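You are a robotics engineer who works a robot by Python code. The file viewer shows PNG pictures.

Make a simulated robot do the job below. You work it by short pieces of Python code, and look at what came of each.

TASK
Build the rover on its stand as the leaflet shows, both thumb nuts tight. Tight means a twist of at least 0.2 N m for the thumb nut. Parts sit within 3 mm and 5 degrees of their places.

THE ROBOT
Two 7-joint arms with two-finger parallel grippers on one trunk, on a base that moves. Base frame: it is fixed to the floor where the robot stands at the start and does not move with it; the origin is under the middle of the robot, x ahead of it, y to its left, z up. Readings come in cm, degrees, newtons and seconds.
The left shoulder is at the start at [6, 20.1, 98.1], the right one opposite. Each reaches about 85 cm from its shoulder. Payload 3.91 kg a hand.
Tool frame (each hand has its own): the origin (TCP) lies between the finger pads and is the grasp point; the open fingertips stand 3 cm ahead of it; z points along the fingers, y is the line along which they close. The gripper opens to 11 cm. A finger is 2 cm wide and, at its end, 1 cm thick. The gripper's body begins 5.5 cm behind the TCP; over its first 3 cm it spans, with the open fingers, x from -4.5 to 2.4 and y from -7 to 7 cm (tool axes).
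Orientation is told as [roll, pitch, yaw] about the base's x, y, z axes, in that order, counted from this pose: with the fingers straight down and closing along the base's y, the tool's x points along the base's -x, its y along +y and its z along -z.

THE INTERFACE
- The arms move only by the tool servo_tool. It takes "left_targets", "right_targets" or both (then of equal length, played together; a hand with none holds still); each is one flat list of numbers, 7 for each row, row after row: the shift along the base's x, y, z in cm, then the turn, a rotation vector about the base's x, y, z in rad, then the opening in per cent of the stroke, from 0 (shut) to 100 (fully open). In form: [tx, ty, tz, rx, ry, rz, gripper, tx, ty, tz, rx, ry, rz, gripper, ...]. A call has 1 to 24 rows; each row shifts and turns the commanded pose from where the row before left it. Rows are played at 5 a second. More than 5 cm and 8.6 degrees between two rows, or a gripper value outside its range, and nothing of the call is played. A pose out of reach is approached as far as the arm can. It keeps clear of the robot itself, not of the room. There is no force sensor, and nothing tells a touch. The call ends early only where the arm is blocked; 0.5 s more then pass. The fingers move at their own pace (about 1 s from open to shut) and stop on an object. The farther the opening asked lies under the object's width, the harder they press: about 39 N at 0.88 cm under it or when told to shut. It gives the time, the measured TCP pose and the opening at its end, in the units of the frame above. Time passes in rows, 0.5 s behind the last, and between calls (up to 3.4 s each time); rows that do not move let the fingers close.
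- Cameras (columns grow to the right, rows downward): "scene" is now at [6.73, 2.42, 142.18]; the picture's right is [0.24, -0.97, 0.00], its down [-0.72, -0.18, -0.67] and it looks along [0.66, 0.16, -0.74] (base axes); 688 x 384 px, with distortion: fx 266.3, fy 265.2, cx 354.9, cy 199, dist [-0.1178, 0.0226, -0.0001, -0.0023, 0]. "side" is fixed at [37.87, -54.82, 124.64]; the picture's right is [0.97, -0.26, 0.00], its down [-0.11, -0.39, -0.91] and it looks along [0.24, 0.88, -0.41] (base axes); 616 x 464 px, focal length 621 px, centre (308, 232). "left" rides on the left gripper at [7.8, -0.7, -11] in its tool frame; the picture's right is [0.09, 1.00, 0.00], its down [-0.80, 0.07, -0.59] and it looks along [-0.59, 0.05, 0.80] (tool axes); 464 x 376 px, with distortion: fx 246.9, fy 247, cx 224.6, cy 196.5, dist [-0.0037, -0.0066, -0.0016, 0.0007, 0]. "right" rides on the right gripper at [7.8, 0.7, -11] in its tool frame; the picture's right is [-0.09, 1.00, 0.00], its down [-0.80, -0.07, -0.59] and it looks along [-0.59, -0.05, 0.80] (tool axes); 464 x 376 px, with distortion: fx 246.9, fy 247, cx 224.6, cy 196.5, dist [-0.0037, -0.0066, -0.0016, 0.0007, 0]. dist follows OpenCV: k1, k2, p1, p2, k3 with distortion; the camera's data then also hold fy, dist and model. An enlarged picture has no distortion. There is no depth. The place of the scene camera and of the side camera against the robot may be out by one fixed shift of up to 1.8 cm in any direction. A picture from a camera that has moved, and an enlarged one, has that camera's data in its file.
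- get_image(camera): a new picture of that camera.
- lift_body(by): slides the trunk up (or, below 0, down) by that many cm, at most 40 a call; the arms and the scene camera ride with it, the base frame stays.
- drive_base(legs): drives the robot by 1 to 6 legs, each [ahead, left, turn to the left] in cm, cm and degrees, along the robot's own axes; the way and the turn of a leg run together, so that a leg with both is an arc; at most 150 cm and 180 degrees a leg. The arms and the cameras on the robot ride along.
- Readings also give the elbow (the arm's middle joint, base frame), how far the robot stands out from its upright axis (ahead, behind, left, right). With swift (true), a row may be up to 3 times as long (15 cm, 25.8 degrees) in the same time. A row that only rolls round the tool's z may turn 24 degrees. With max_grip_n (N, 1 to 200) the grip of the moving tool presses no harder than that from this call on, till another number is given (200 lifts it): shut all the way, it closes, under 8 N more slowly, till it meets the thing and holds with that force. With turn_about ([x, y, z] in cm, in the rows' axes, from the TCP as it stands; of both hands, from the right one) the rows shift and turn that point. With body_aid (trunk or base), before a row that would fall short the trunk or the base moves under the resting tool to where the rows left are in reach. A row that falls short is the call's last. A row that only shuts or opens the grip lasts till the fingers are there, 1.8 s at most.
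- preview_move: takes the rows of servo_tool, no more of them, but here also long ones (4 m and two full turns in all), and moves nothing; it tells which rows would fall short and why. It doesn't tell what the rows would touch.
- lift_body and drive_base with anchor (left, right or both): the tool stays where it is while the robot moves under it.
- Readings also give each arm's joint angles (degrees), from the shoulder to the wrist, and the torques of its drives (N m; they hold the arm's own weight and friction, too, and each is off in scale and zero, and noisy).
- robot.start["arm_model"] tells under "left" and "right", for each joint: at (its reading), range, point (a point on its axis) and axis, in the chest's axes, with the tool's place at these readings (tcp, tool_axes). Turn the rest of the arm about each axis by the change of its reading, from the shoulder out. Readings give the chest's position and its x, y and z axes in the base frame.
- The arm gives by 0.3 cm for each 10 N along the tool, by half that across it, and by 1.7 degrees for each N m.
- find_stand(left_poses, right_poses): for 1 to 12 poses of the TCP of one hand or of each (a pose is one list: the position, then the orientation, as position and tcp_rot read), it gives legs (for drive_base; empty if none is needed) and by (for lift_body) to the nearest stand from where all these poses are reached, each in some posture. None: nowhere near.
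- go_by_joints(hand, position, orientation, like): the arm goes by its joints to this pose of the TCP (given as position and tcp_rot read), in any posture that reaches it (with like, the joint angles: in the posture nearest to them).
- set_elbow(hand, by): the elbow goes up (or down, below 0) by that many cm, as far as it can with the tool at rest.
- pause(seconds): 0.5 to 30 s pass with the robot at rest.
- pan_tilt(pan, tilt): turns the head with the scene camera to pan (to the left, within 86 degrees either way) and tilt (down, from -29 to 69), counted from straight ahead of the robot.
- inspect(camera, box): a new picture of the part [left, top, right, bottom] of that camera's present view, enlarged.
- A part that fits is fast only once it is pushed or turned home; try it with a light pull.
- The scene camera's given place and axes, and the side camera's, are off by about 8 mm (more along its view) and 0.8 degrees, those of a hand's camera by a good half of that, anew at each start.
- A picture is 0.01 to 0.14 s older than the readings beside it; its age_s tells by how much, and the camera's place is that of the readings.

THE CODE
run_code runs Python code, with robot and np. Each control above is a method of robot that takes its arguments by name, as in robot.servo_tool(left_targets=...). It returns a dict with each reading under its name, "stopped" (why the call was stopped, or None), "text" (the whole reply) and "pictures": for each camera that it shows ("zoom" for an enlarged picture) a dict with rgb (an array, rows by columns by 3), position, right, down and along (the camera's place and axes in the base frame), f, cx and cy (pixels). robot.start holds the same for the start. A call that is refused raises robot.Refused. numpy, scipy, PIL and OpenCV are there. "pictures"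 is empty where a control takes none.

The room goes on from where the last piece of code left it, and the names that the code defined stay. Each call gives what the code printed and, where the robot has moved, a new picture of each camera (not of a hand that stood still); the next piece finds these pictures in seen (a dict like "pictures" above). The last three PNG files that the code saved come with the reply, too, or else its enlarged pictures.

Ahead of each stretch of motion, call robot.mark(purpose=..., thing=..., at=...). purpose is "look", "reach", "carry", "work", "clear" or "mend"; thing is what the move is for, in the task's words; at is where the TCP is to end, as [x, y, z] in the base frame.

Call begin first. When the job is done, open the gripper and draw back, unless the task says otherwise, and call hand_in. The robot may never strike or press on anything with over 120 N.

Request:
begin()

```text
The code runs in /workdir/runs/start0.
t: 0.0
left_position: [36.07, 35.25, 103.74]
left_tcp_rot: [0.0, 0.1, 0.0]
left_finger_gap: 11.01
left_joint angles: [9.7, -0.8, -0.4, 98.4, -20.1, 79.5, -6.8]
left_joint torques: [-1.29, -5.46, 2.21, -5.92, 0.0, -0.01, 0.14]
left_elbow: [5.58, 31.6, 130.0]
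right_position: [37.03, -7.11, 112.54]
right_tcp_rot: [-0.1, 0.2, 0.0]
right_finger_gap: 10.98
right_joint angles: [-32.8, 14.4, 6.6, 83.7, -17.1, 94.8, 39.9]
right_joint torques: [-2.78, -7.94, 1.71, -5.39, -0.03, -0.03, -0.02]
right_elbow: [13.29, -27.19, 130.4]
trunk travel left (down, up): [-42.5, 16.5]
robot x, y, heading: [0.16, 0.01, 0.0]
stands out: [42.3, 28.7, 42.4, 34.7]
chest position: [0.07, 0.04, 98.14]
chest axes: [[1.0, 0.0, -0.0012], [0.0, 1.0, -0.0005], [0.0012, 0.0005, 1.0]]
head pan, tilt: [13.8, 47.5]
at 0 s; pictures: scene, right, left, side
```

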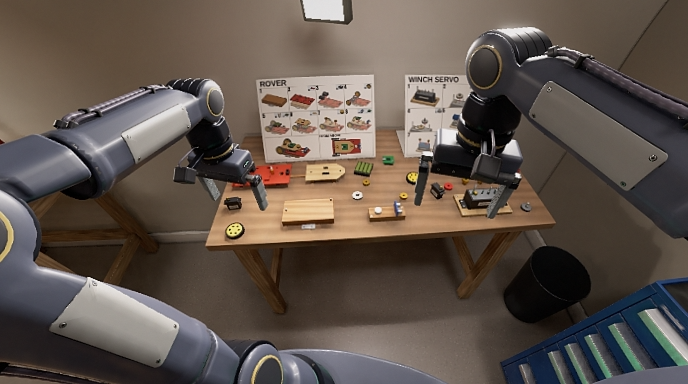

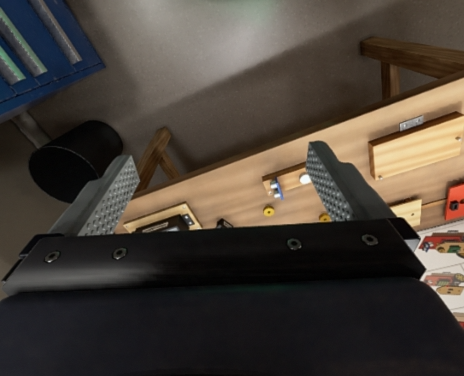

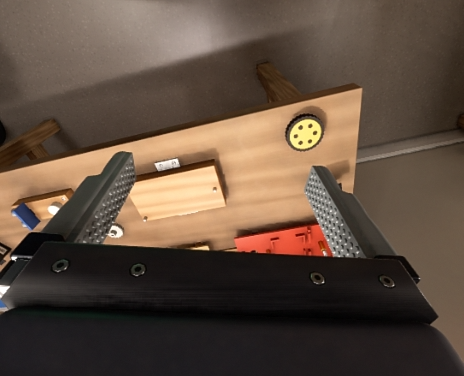

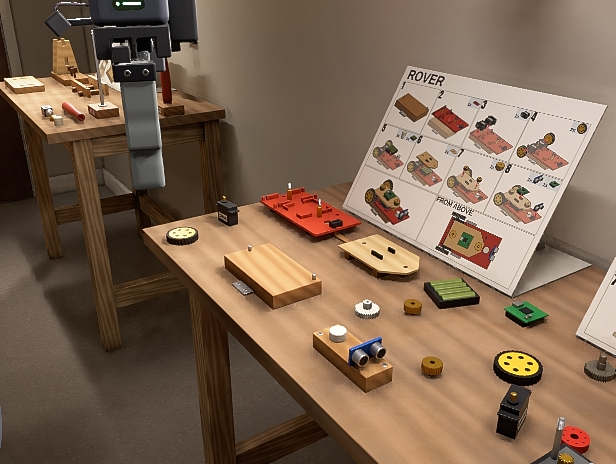

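```python
import cv2
from PIL import Image
def save(img,name,scale=1):
    im=Image.fromarray(np.asarray(img).astype(np.uint8))
    if scale!=1: im=im.resize((int(im.width*scale),int(im.height*scale)),Image.LANCZOS)
    im.save(name)
print(robot.start.keys())
r=robot.inspect(camera='side',box=[340,55,610,300])
print(r['text']); z=r['pictures']['zoom']; print({k:v for k,v in z.items() if k!='rgb'}, z['rgb'].shape)
save(z['rgb'],'a.png')
r=robot.inspect(camera='scene',box=[250,68,382,168]); save(r['pictures']['zoom']['rgb'],'b.png')
print(r['pictures']['zoom']['rgb'].shape)
```

```text
dict_keys(['stopped', 'text', 't', 'left_position', 'left_tcp_rot', 'left_finger_gap', 'left_joint angles', 'left_joint torques', 'left_elbow', 'right_position', 'right_tcp_rot', 'right_finger_gap', 'right_joint angles', 'right_joint torques', 'right_elbow', 'trunk travel left (down, up)', 'robot x, y, heading', 'stands out', 'chest position', 'chest axes', 'head pan, tilt', 'pictures', 'arm_model'])
1.89 times; it has an f, cx and cy of its own
{'position': array([ 37.87, -54.82, 124.64]), 'right': array([ 0.9654, -0.2607,  0.    ]), 'down': array([-0.1056, -0.3912, -0.9142]), 'along': array([ 0.2383,  0.8826, -0.4052]), 'f': 1176.8, 'cx': 32.7, 'cy': 335.2, 'age_s': 0.114} (464, 616, 3)
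(382, 688, 3)
at 0 s; pictures: a.png, b.png
```

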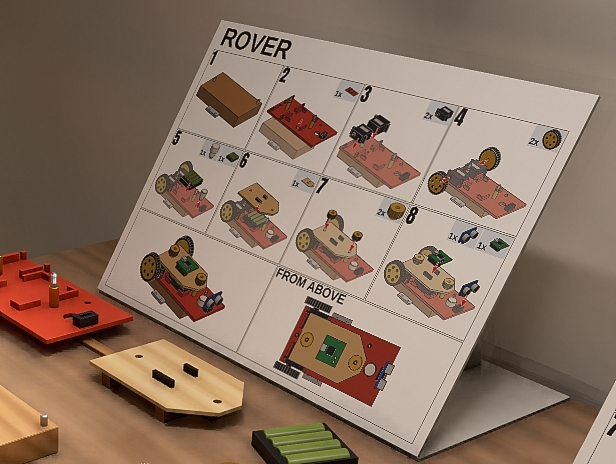

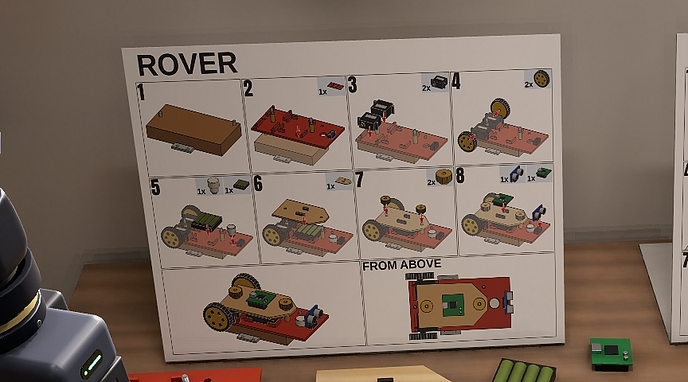

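```python
def zoom(cam,box,name=None,scale=1):
    r=robot.inspect(camera=cam,box=[float(b) for b in box]); z=r['pictures']['zoom']
    if name: save(z['rgb'],name,scale)
    return z
zoom('scene',[254,80,316,115],'a.png',1.6)
zoom('scene',[314,78,376,113],'b.png',1.6)
zoom('scene',[258,107,320,142],'c.png',1.6)
```

```text
at 0 s; pictures: a.png, b.png, c.png
```

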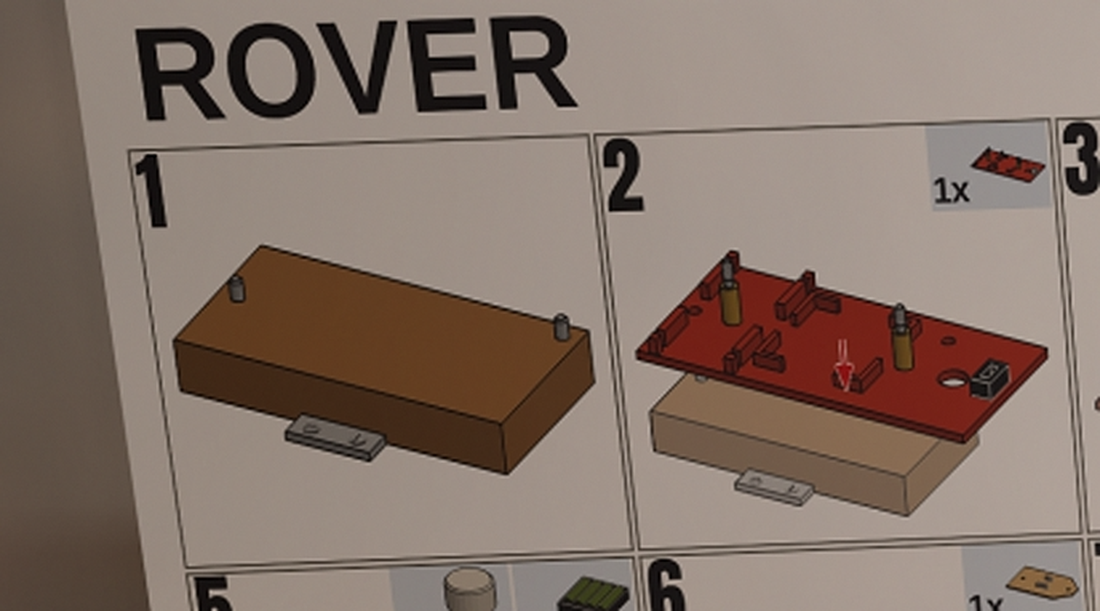

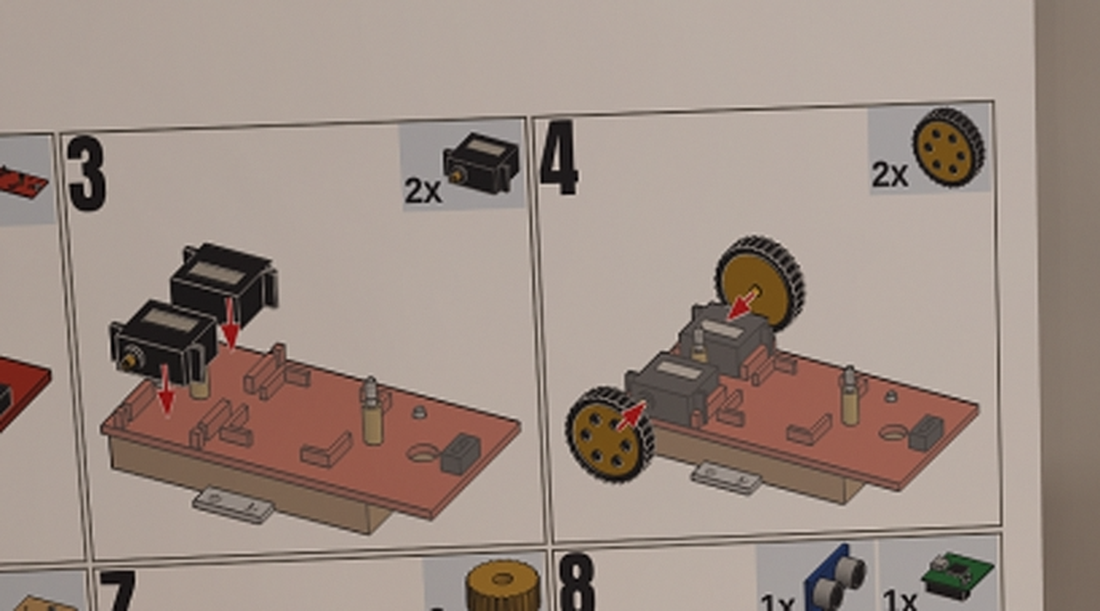

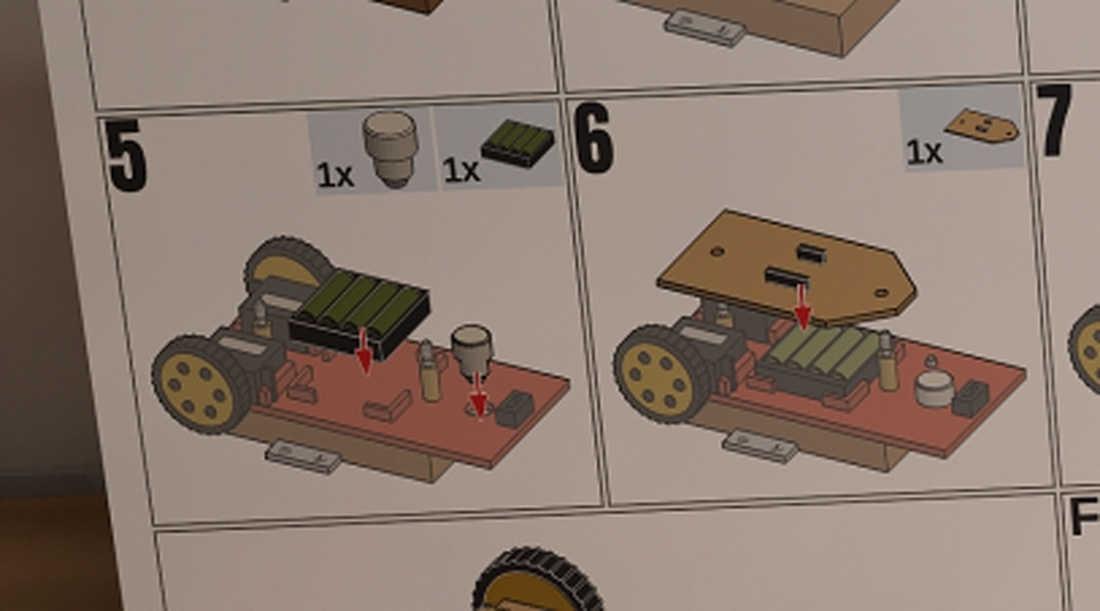

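```python
zoom('scene',[314,105,376,140],'a.png',1.6)
zoom('scene',[262,130,324,165],'b.png',1.6)
zoom('scene',[316,128,378,163],'c.png',1.6)
```

```text
at 0 s; pictures: a.png, b.png, c.png
```

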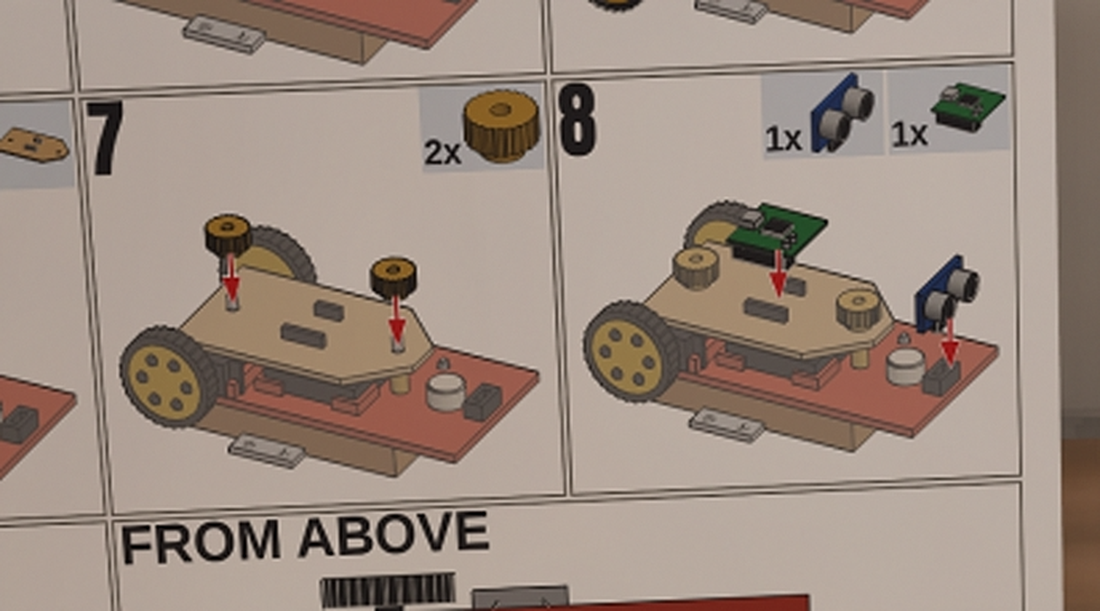

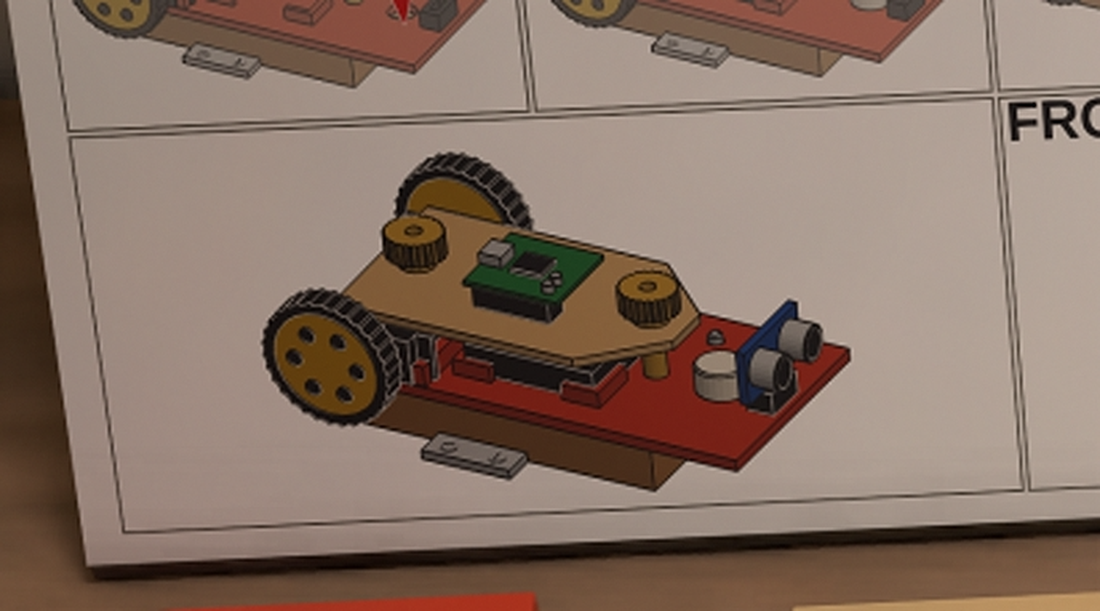

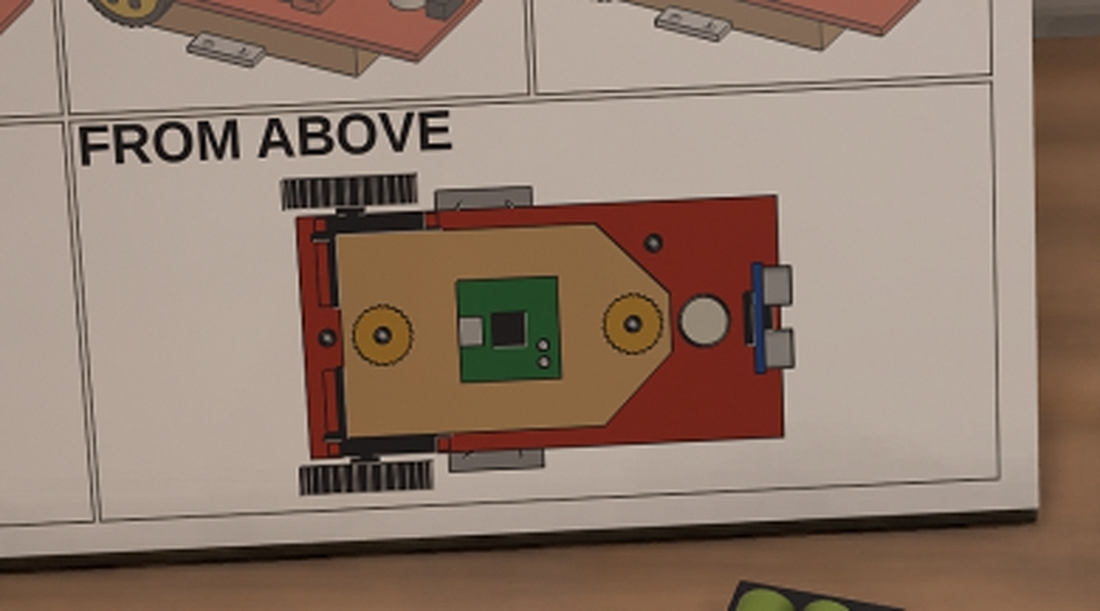

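```python
zoom('scene',[210,150,350,245],'a.png',1.8)
zoom('scene',[320,145,460,235],'b.png',1.8)
zoom('scene',[420,145,560,235],'c.png',1.8)
```

```text
at 0 s; pictures: a.png, b.png, c.png
```

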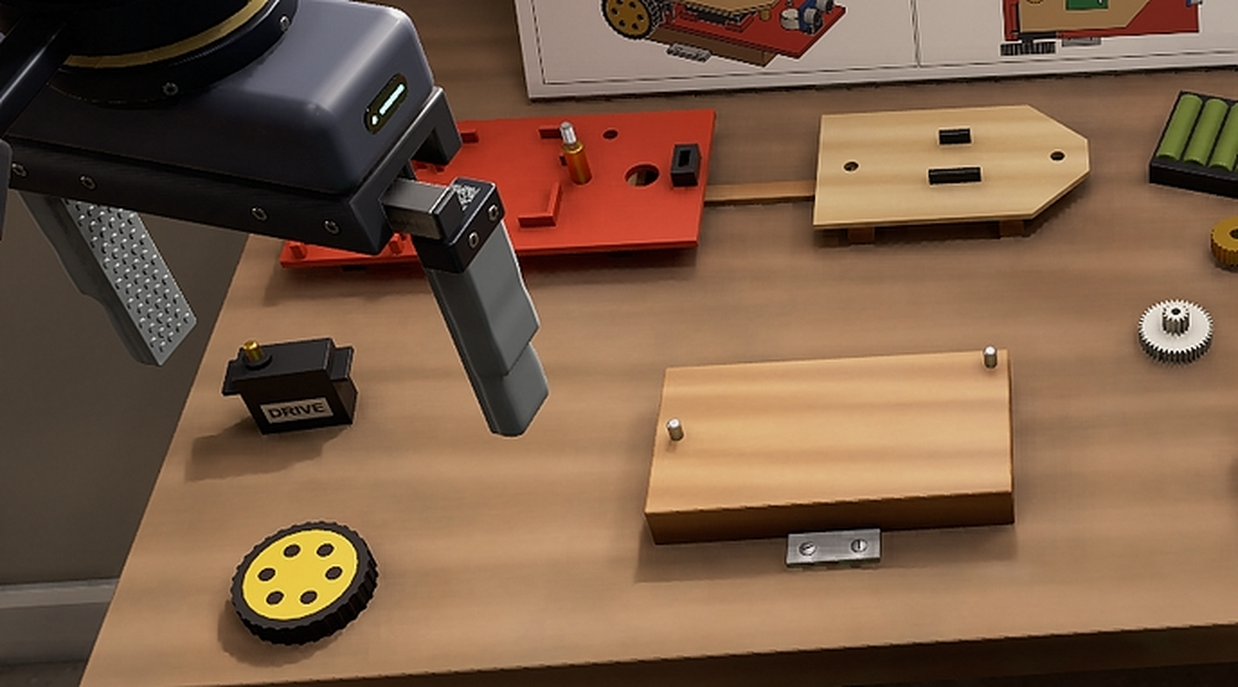

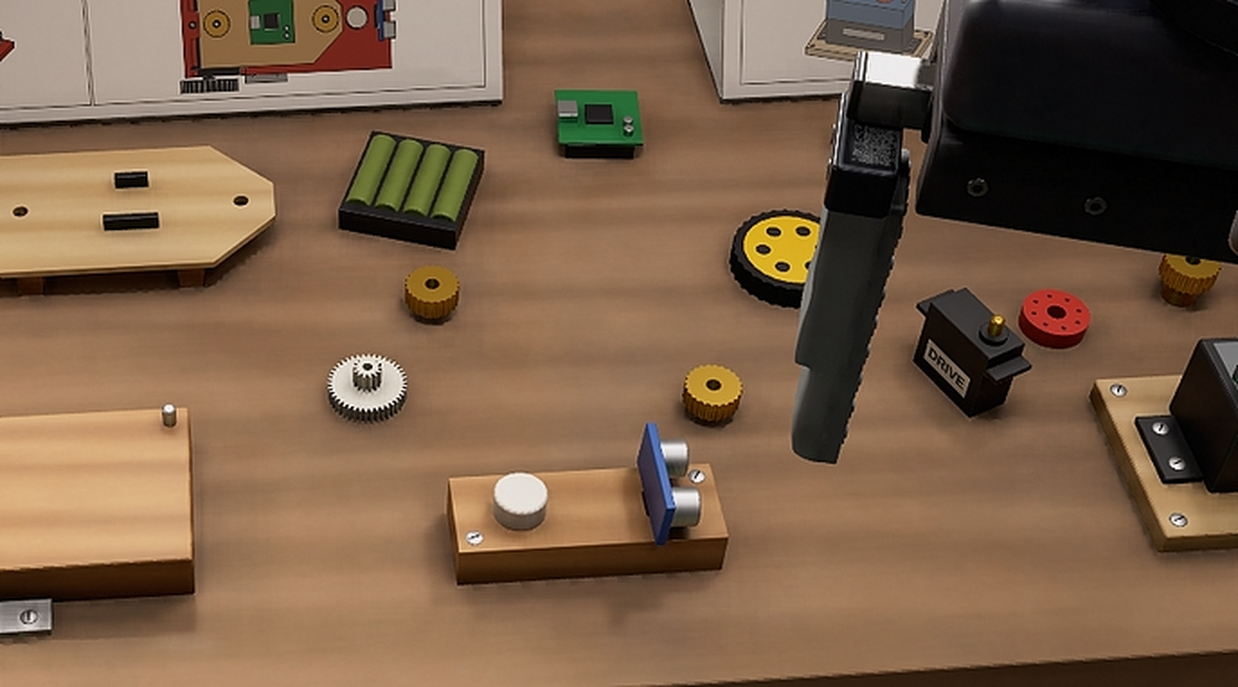

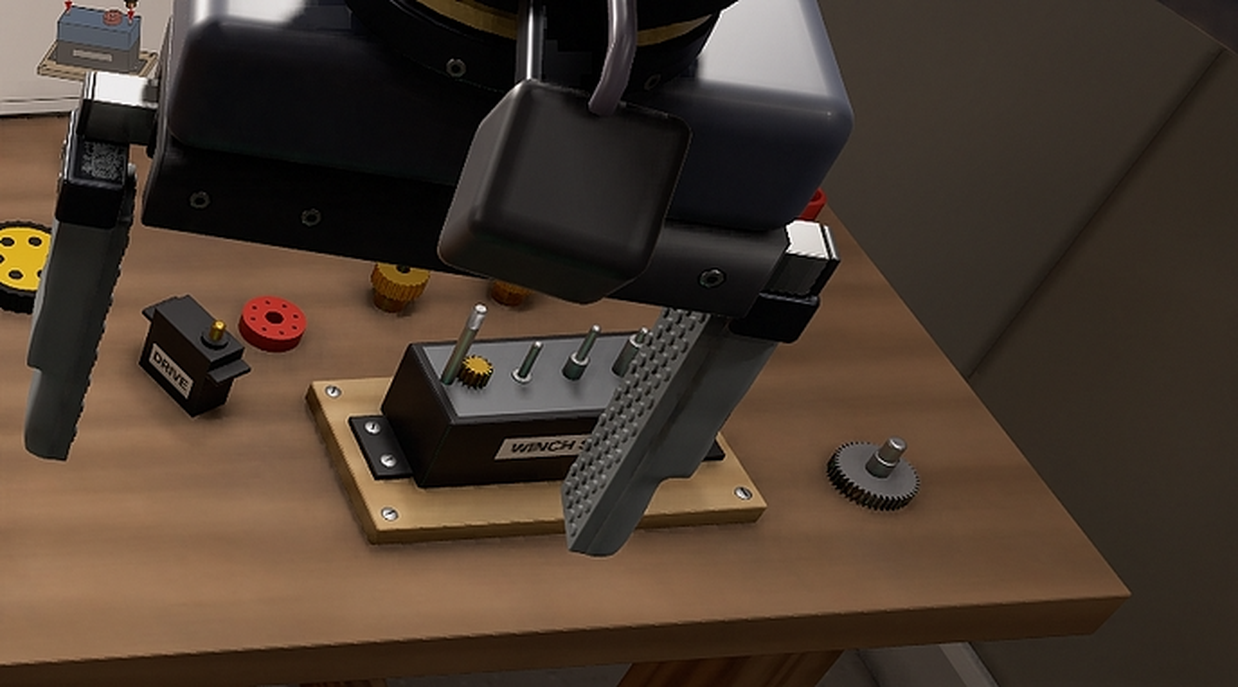

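```python
zoom('side',[150,170,370,330],'a.png',1.8)
zoom('side',[300,220,560,400],'b.png',1.8)
zoom('side',[440,300,616,464],'c.png',1.8)
```

```text
at 0 s; pictures: a.png, b.png, c.png
```

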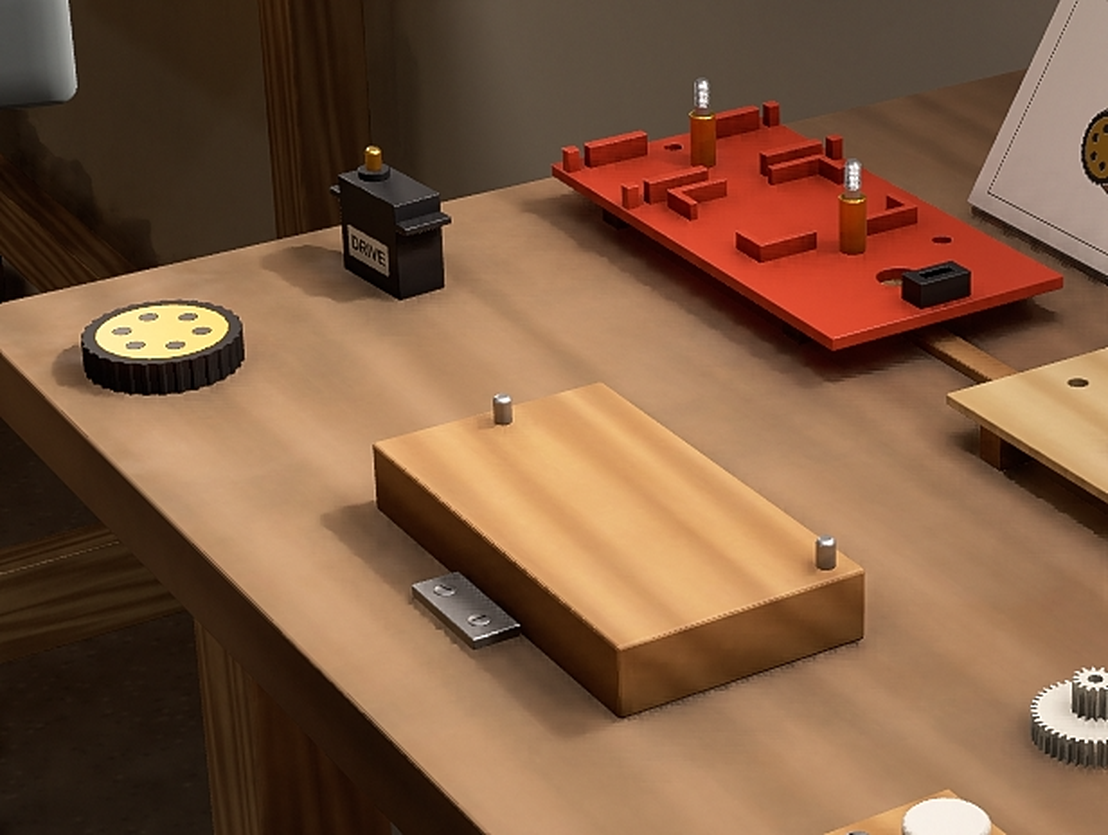

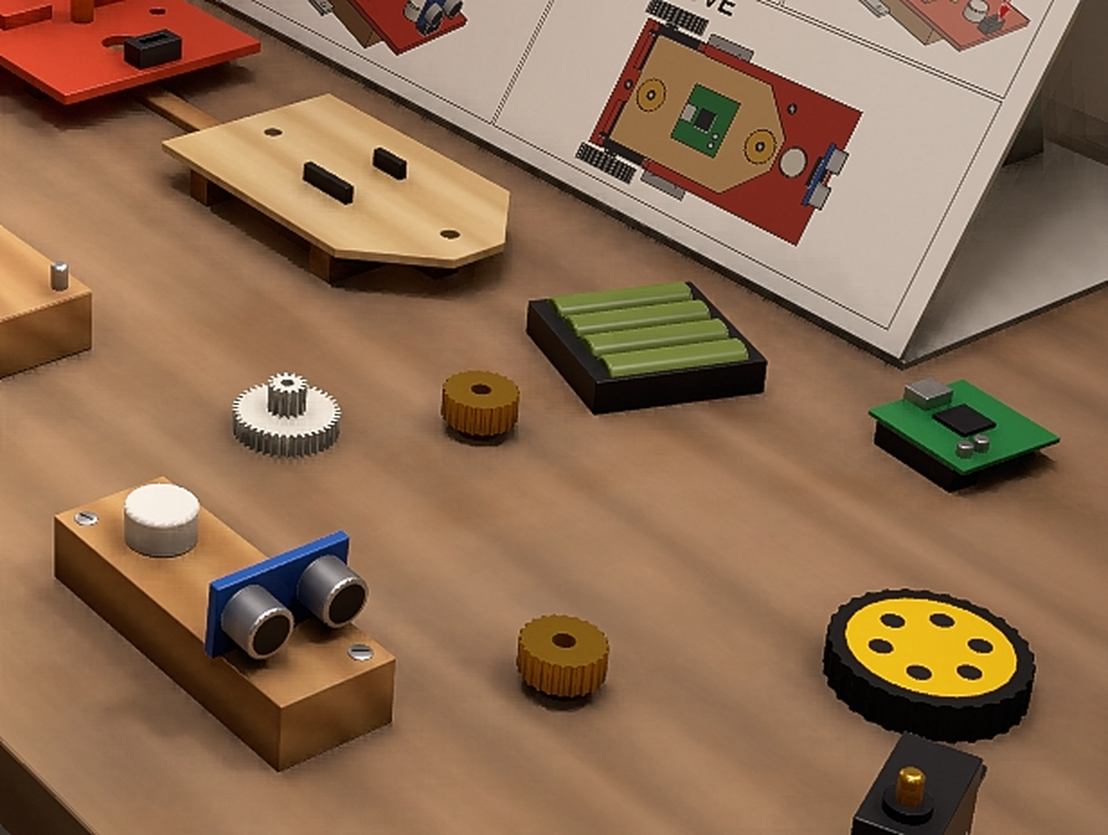

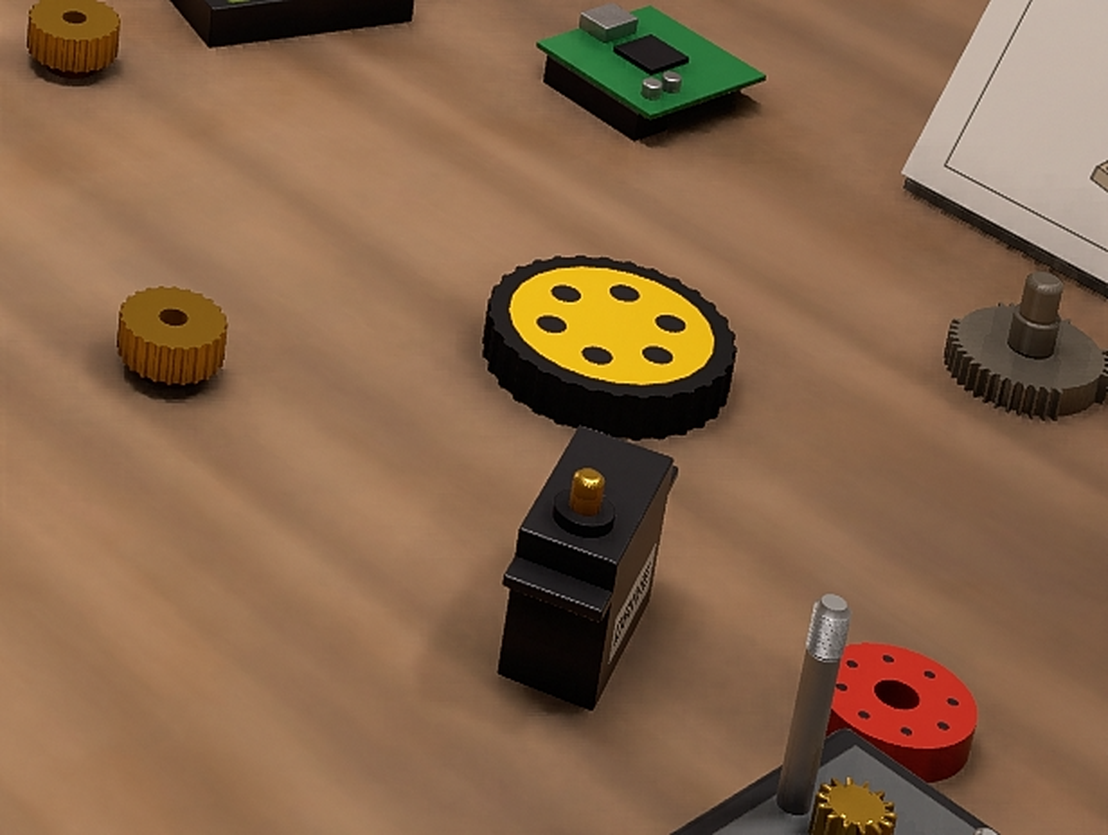

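```python
from scipy.spatial.transform import Rotation as Rot
from scipy.optimize import least_squares
np.set_printoptions(precision=3,suppress=True,linewidth=160)
for k,v in robot.start['pictures'].items(): print(k,{a:b for a,b in v.items() if a!='rgb'})
print(robot.start['arm_model'])
PICS={}
def Z(cam,box,key,fn=None,scale=1.8):
    z=zoom(cam,box,fn,scale); z=dict(z); z['cam']=cam; z['scale']=scale; PICS[key]=z; return z
Z('left',[120,100,340,270],'L0a','a.png',2)
Z('right',[240,100,464,260],'R0a','b.png',2)
```

```text
scene {'position': array([  6.73,   2.42, 142.18]), 'right': array([ 0.239, -0.971,  0.   ]), 'down': array([-0.717, -0.176, -0.675]), 'along': array([ 0.655,  0.161, -0.738]), 'f': 266.3, 'cx': 354.9, 'cy': 199.0, 'fy': 265.2, 'dist': array([-0.118,  0.023, -0.   , -0.002,  0.   ]), 'model': 'radial', 'age_s': 0.13}
right {'position': array([ 29.37,  -6.27, 123.27]), 'right': array([0.088, 0.996, 0.   ]), 'down': array([ 0.802, -0.071,  0.592]), 'along': array([ 0.59 , -0.052, -0.806]), 'f': 246.9, 'cx': 224.6, 'cy': 196.5, 'fy': 247.0, 'dist': array([-0.004, -0.007, -0.002,  0.001,  0.   ]), 'model': 'radial', 'age_s': 0.111}
left {'position': array([ 28.41,  34.64, 114.54]), 'right': array([-0.088,  0.996, -0.   ]), 'down': array([0.801, 0.071, 0.594]), 'along': array([ 0.592,  0.052, -0.804]), 'f': 246.9, 'cx': 224.6, 'cy': 196.5, 'fy': 247.0, 'dist': array([-0.004, -0.007, -0.002,  0.001,  0.   ]), 'model': 'radial', 'age_s': 0.104}
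side {'position': array([ 37.87, -54.82, 124.64]), 'right': array([ 0.965, -0.261,  0.   ]), 'down': array([-0.106, -0.391, -0.914]), 'along': array([ 0.238,  0.883, -0.405]), 'f': 621.3, 'cx': 308.0, 'cy': 232.0, 'age_s': 0.114}
{'left': {'at': [9.67, -0.81, -0.35, 98.36, -20.09, 79.48, -6.83], 'range': [[-129.0, 129.0], [-84.0, 118.0], [-147.0, 147.0], [2.0, 152.0], [-164.0, 164.0], [-115.0, 115.0], [-172.0, 172.0]], 'point': [[5.9, 14.58, -15.08], [5.88, 20.09, 0.04], [5.73, 23.54, 9.57], [5.37, 31.58, 31.82], [15.12, 32.75, 30.01], [35.84, 35.24, 26.16], [35.85, 35.24, 19.16]], 'axis': [[-0.0011, 0.3424, 0.9396], [-0.1676, 0.9262, -0.3377], [0.0151, -0.3401, -0.9403], [-0.1736, 0.9252, -0.3375], [-0.9764, -0.1171, 0.1813], [-0.119, 0.9929, 0.0004], [-0.0012, -0.0005, 1.0]], 'slides': [False, False, False, False, False, False, False], 'tcp': [35.86, 35.25, 5.66], 'tool_axes': [[-1.0, -0.0001, -0.0012], [-0.0001, 1.0, 0.0005], [0.0012, 0.0005, -1.0]]}, 'right': {'at': [-32.81, 14.43, 6.62, 83.73, -17.06, 94.82, 39.9], 'range': [[-129.0, 129.0], [-84.0, 118.0], [-147.0, 147.0], [2.0, 152.0], [-164.0, 164.0], [-115.0, 115.0], [-172.0, 172.0]], 'point': [[5.9, -14.67, -15.1], [5.88, -20.19, 0.02], [7.99, -22.28, 9.71], [12.92, -27.15, 32.34], [20.55, -20.77, 33.19], [36.77, -7.21, 35.0], [36.78, -7.2, 28.0]], 'axis': [[0.0011, 0.3434, -0.9392], [-0.5423, 0.7893, 0.288], [0.2083, -0.2058, 0.9562], [-0.6325, 0.7174, 0.2921], [0.7643, 0.6392, 0.0852], [-0.6415, 0.7671, -0.0003], [0.0011, 0.0006, -1.0]], 'slides': [False, False, False, False, False, False, False], 'tcp': [36.79, -7.19, 14.5], 'tool_axes': [[-1.0, 0.0, -0.0011], [0.0, 1.0, 0.0006], [0.0011, 0.0006, -1.0]]}}
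at 0 s; pictures: a.png, b.png
```

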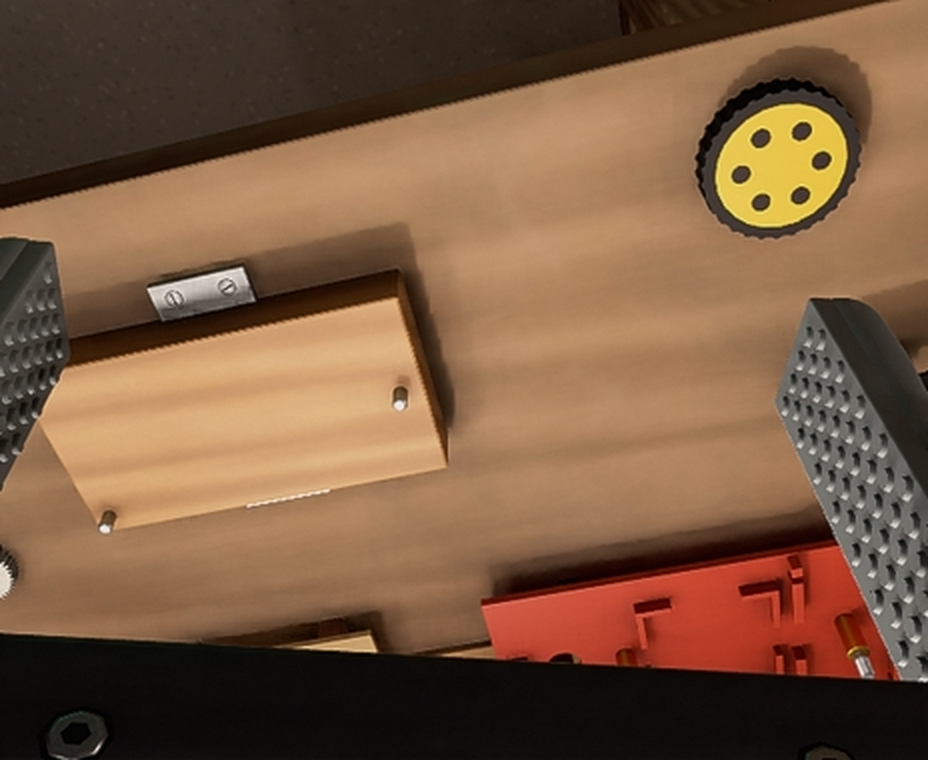

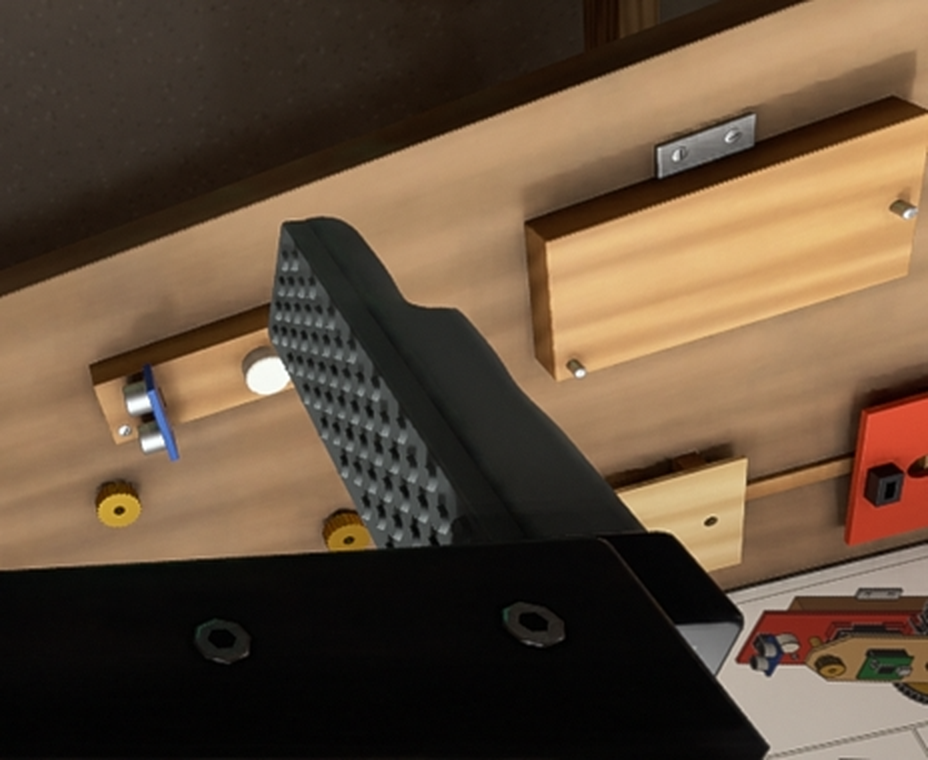

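```python
def ray(p,u,v,scale=None):
    s=p.get('scale',1) if scale is None else scale
    u=(u+0.5)/s-0.5; v=(v+0.5)/s-0.5
    if 'dist' in p and p['dist'] is not None:
        K=np.array([[p['f'],0,p['cx']],[0,p.get('fy',p['f']),p['cy']],[0,0,1]])
        x,y=cv2.undistortPoints(np.array([[[u,v]]],float),K,np.array(p['dist'],float))[0,0]
    else:
        x=(u-p['cx'])/p['f']; y=(v-p['cy'])/p.get('fy',p['f'])
    d=x*np.array(p['right'])+y*np.array(p['down'])+np.array(p['along'])
    return np.array(p['position'],float),d/np.linalg.norm(d)
def tri(rays):
    A=np.zeros((3,3));b=np.zeros(3)
    for o,d in rays:
        M=np.eye(3)-np.outer(d,d);A+=M;b+=M@o
    X=np.linalg.solve(A,b)
    return X,[float(np.round(np.linalg.norm(np.cross(X-o,d)),2)) for o,d in rays]
def onz(r,z):
    o,d=r; return o+d*(z-o[2])/d[2]
Z('scene',[210,150,350,245],'S0a');Z('scene',[320,145,460,235],'S0b');Z('scene',[420,145,560,235],'S0c')
Z('side',[150,170,370,330],'D0a');Z('side',[300,220,560,400],'D0b');Z('side',[440,300,616,464],'D0c')
PICS['L0a']['scale']=2;PICS['R0a']['scale']=2
obs={
'pinA':{'S0a':(674,423),'D0a':(502,398),'L0a':(400,404),'R0a':(909,213)},
'pinB':{'S0a':(990,350),'D0a':(826,540),'L0a':(105,528),'R0a':(579,372)},
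'st_nl':{'S0a':(645,513),'D0a':(374,446),'L0a':(400,295)},
'st_nr':{'S0a':(1013,491),'D0a':(620,650),'R0a':(547,241)},
'st_fl':{'S0a':(666,367),'D0a':(602,383),'L0a':(447,466),'R0a':(907,274)},
'st_fr':{'S0a':(1008,350),'D0a':(864,570),'R0a':(556,380)},
'st_nr_b':{'S0a':(1013,523),'D0a':(620,716),'R0a':(526,222)},
'screw1':{'S0a':(808,549),'D0a':(444,590),'L0a':(227,287),'R0a':(733,136)},
'screw2':{'S0a':(859,546),'D0a':(479,620),'L0a':(173,299),'R0a':(680,154)},
'wheelL':{'S0a':(300,574),'D0a':(161,331),'L0a':(781,167)},
'nut1':{'S0b':(432,284),'D0b':(481,389),'R0a':(348,540)},
'nut2':{'S0b':(712,384),'D0b':(563,640),'R0a':(119,510)},
'caster':{'S0b':(520,492),'D0b':(162,505),'R0a':(267,375)},
'deckh1':{'S0a':(851,166),'D0b':(273,132),'R0a':(711,521)},
'deckh2':{'S0a':(1057,156),'D0b':(450,234)},
'servoL':{'S0a':(250,344),'D0a':(373,149)},
'servoR':{'S0b':(998,319),'D0c':(589,474)},
'post2':{'S0a':(566,126),'D0a':(853,161)},
'ch_nr':{'S0a':(697,241),'D0a':(834,338),'L0a':(482,605),'R0a':(862,410)},
'ch_fr':{'S0a':(715,110),'D0a':(1062,277),'R0a':(846,543)},
'ch_nl':{'S0a':(279,262),'D0a':(552,165)},
}
for k,o in obs.items():
    X,e=tri([ray(PICS[p],*uv) for p,uv in o.items()]); print(k,X,e)
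```

```text
pinA [51.79  35.004 81.515] [0.09, 0.79, 0.11, 0.67]
pinB [59.183 22.98  81.483] [0.07, 0.8, 0.05, 0.8]
st_nl [47.766 34.735 80.643] [0.23, 0.55, 0.35]
st_nr [52.334 19.947 80.626] [0.01, 0.76, 0.77]
st_fl [55.455 37.208 80.593] [0.1, 0.82, 0.12, 0.68]
st_fr [60.186 22.543 80.556] [0.06, 0.83, 0.77]
st_nr_b [52.319 20.041 78.441] [0.03, 0.75, 0.73]
screw1 [48.666 28.009 78.802] [0.03, 0.71, 0.04, 0.66]
screw2 [49.343 25.923 78.813] [0.04, 0.72, 0.01, 0.7]
wheelL [42.022 47.769 79.724] [0.25, 0.58, 0.41]
nut1 [71.145 14.245 79.558] [0.13, 0.89, 0.79]
nut2 [67.801  1.007 79.512] [0.13, 0.83, 0.86]
caster [58.064  7.817 81.456] [0.14, 0.79, 0.86]
deckh1 [71.048 34.2   79.95 ] [0.21, 0.9, 0.7]
deckh2 [74.603 24.365 80.105] [0.55, 0.55]
servoL [50.675 53.838 83.47 ] [0.48, 0.48]
servoR [ 71.759 -10.123  82.973] [0.43, 0.43]
post2 [67.039 46.79  83.845] [0.59, 0.59]
ch_nr [64.064 39.591 79.935] [0.18, 1.0, 0.12, 0.88]
ch_fr [73.4   42.513 80.047] [0.23, 0.95, 0.72]
ch_nl [58.102 58.192 80.417] [0.56, 0.56]
at 0 s; pictures: 021_zoom.png, 022_zoom.png, 023_zoom.png
```

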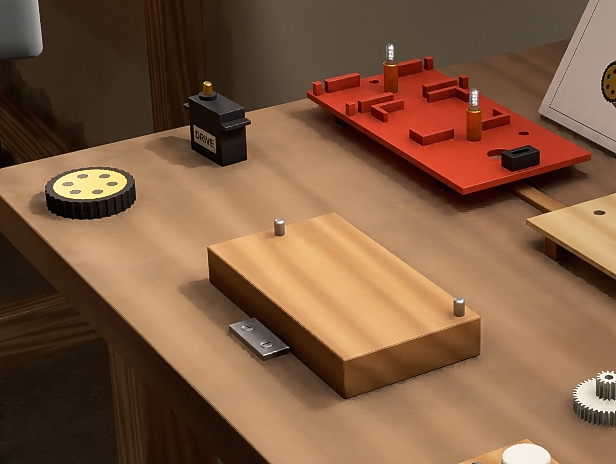

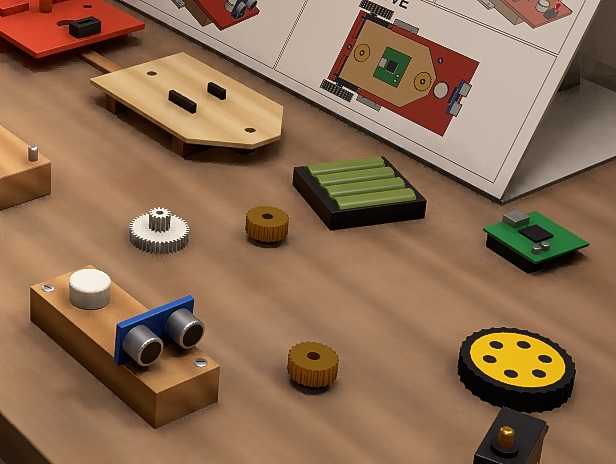

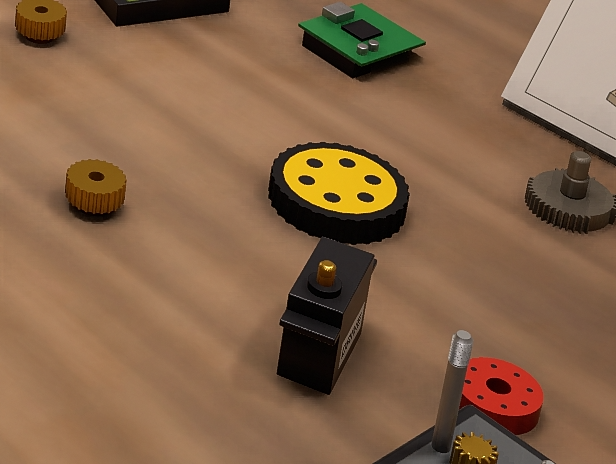

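```python
import time, pickle
SZ={'scene':(688,384),'side':(616,464),'left':(464,376),'right':(464,376)}
F0={'scene':266.3,'side':621.3,'left':246.9,'right':246.9}
def hires(cam,box,key,zf=6.0):
    """mosaic of enlarged pictures, as one pinhole picture"""
    W,H=SZ[cam]; l,t,r,b=box
    tw,th=W/zf,H/zf
    ov=0.82
    nx=max(1,int(np.ceil((r-l-tw)/(tw*ov)))+1); ny=max(1,int(np.ceil((b-t-th)/(th*ov)))+1)
    xs=np.linspace(l,r-tw,nx) if nx>1 else [min(max(0,(l+r-tw)/2),W-tw)]
    ys=np.linspace(t,b-th,ny) if ny>1 else [min(max(0,(t+b-th)/2),H-th)]
    tiles=[]
    for y in ys:
        for x in xs:
            tiles.append(robot.inspect(camera=cam,box=[float(x),float(y),float(x+tw),float(y+th)])['pictures']['zoom'])
    f=F0[cam]*zf
    ext=np.array([[(-z['cx'])/z['f'],(-z['cy'])/z['f'],(z['rgb'].shape[1]-z['cx'])/z['f'],(z['rgb'].shape[0]-z['cy'])/z['f']] for z in tiles])
    x0,y0=ext[:,0].min(),ext[:,1].min(); x1,y1=ext[:,2].max(),ext[:,3].max()
    Wm,Hm=int((x1-x0)*f),int((y1-y0)*f); cx,cy=-x0*f,-y0*f
    acc=np.zeros((Hm,Wm,3),np.float32); wt=np.zeros((Hm,Wm),np.float32)
    for z in tiles:
        s=f/z['f']; h,w=z['rgb'].shape[:2]
        # pixel centres at +0.5
        M=np.array([[s,0,cx-0.5+s*(0.5-z['cx'])],[0,s,cy-0.5+s*(0.5-z['cy'])]])
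        wx=np.minimum(np.arange(w)+1,np.arange(w)[::-1]+1); wy=np.minimum(np.arange(h)+1,np.arange(h)[::-1]+1)
        ww=(np.minimum(wy,40)[:,None]*np.minimum(wx,40)[None,:]).astype(np.float32)
        a=cv2.warpAffine(z['rgb'].astype(np.float32),M,(Wm,Hm),flags=cv2.INTER_CUBIC,borderMode=cv2.BORDER_REPLICATE)
        w2=cv2.warpAffine(ww,M,(Wm,Hm),flags=cv2.INTER_LINEAR)
        acc+=a*w2[...,None]; wt+=w2
    img=np.clip(acc/np.maximum(wt,1e-6)[...,None],0,255).astype(np.uint8)
    z=tiles[0]
    p=dict(rgb=img,f=f,cx=cx,cy=cy,cam=cam,key=key,position=np.array(z['position']),right=np.array(z['right']),down=np.array(z['down']),along=np.array(z['along']))
    PICS[key]=p
    return p,tiles
t0=time.time()
p,tl=hires('side',[140,165,616,464],'D0'); print(p['rgb'].shape,len(tl),time.time()-t0,[ (z['f'],z['cx'],z['cy']) for z in tl[:3]])
p,tl=hires('scene',[205,140,480,250],'S0'); print(p['rgb'].shape,len(tl),time.time()-t0,[ (z['f'],z['cx'],z['cy']) for z in tl[:3]])
p,tl=hires('left',[0,95,400,300],'L0'); print(p['rgb'].shape,len(tl),time.time()-t0)
p,tl=hires('right',[60,100,464,290],'R0'); print(p['rgb'].shape,len(tl),time.time()-t0)
np.set_printoptions(precision=4)
for k in ['D0','S0','L0','R0']: print(k,[PICS[k][a] for a in ['position','right','down','along']])
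save(PICS['S0']['rgb'],'a.png',0.8);save(PICS['L0']['rgb'],'b.png',0.5);save(PICS['D0']['rgb'],'c.png',0.45)
```

```text
(1793, 2855, 3) 30 25.354872703552246 [(3726.9, 1007.7, 402.0), (3729.7, 560.1, 402.2), (3726.9, 112.2, 402.0)]
(690, 1715, 3) 6 29.597880601882935 [(1517.9, 888.7, 352.3), (1563.1, 417.6, 352.4), (1530.5, -58.9, 352.4)]
(1253, 2425, 3) 28 45.19742774963379
(1160, 2447, 3) 28 62.58008432388306
D0 [array([ 37.87, -54.82, 124.64]), array([ 0.9654, -0.2607,  0.    ]), array([-0.1056, -0.3912, -0.9142]), array([ 0.2383,  0.8826, -0.4052])]
S0 [array([  6.73,   2.42, 142.18]), array([ 0.2389, -0.971 ,  0.0002]), array([-0.7167, -0.1765, -0.6747]), array([ 0.6552,  0.161 , -0.7381])]
L0 [array([ 28.41,  34.64, 114.54]), array([-0.0885,  0.9961, -0.0001]), array([0.8014, 0.0713, 0.5939]), array([ 0.5915,  0.0524, -0.8045])]
R0 [array([ 29.37,  -6.27, 123.27]), array([0.0883, 0.9961, 0.0001]), array([ 0.8025, -0.0713,  0.5924]), array([ 0.5901, -0.0522, -0.8056])]
at 0 s; pictures: a.png, b.png, c.png
```

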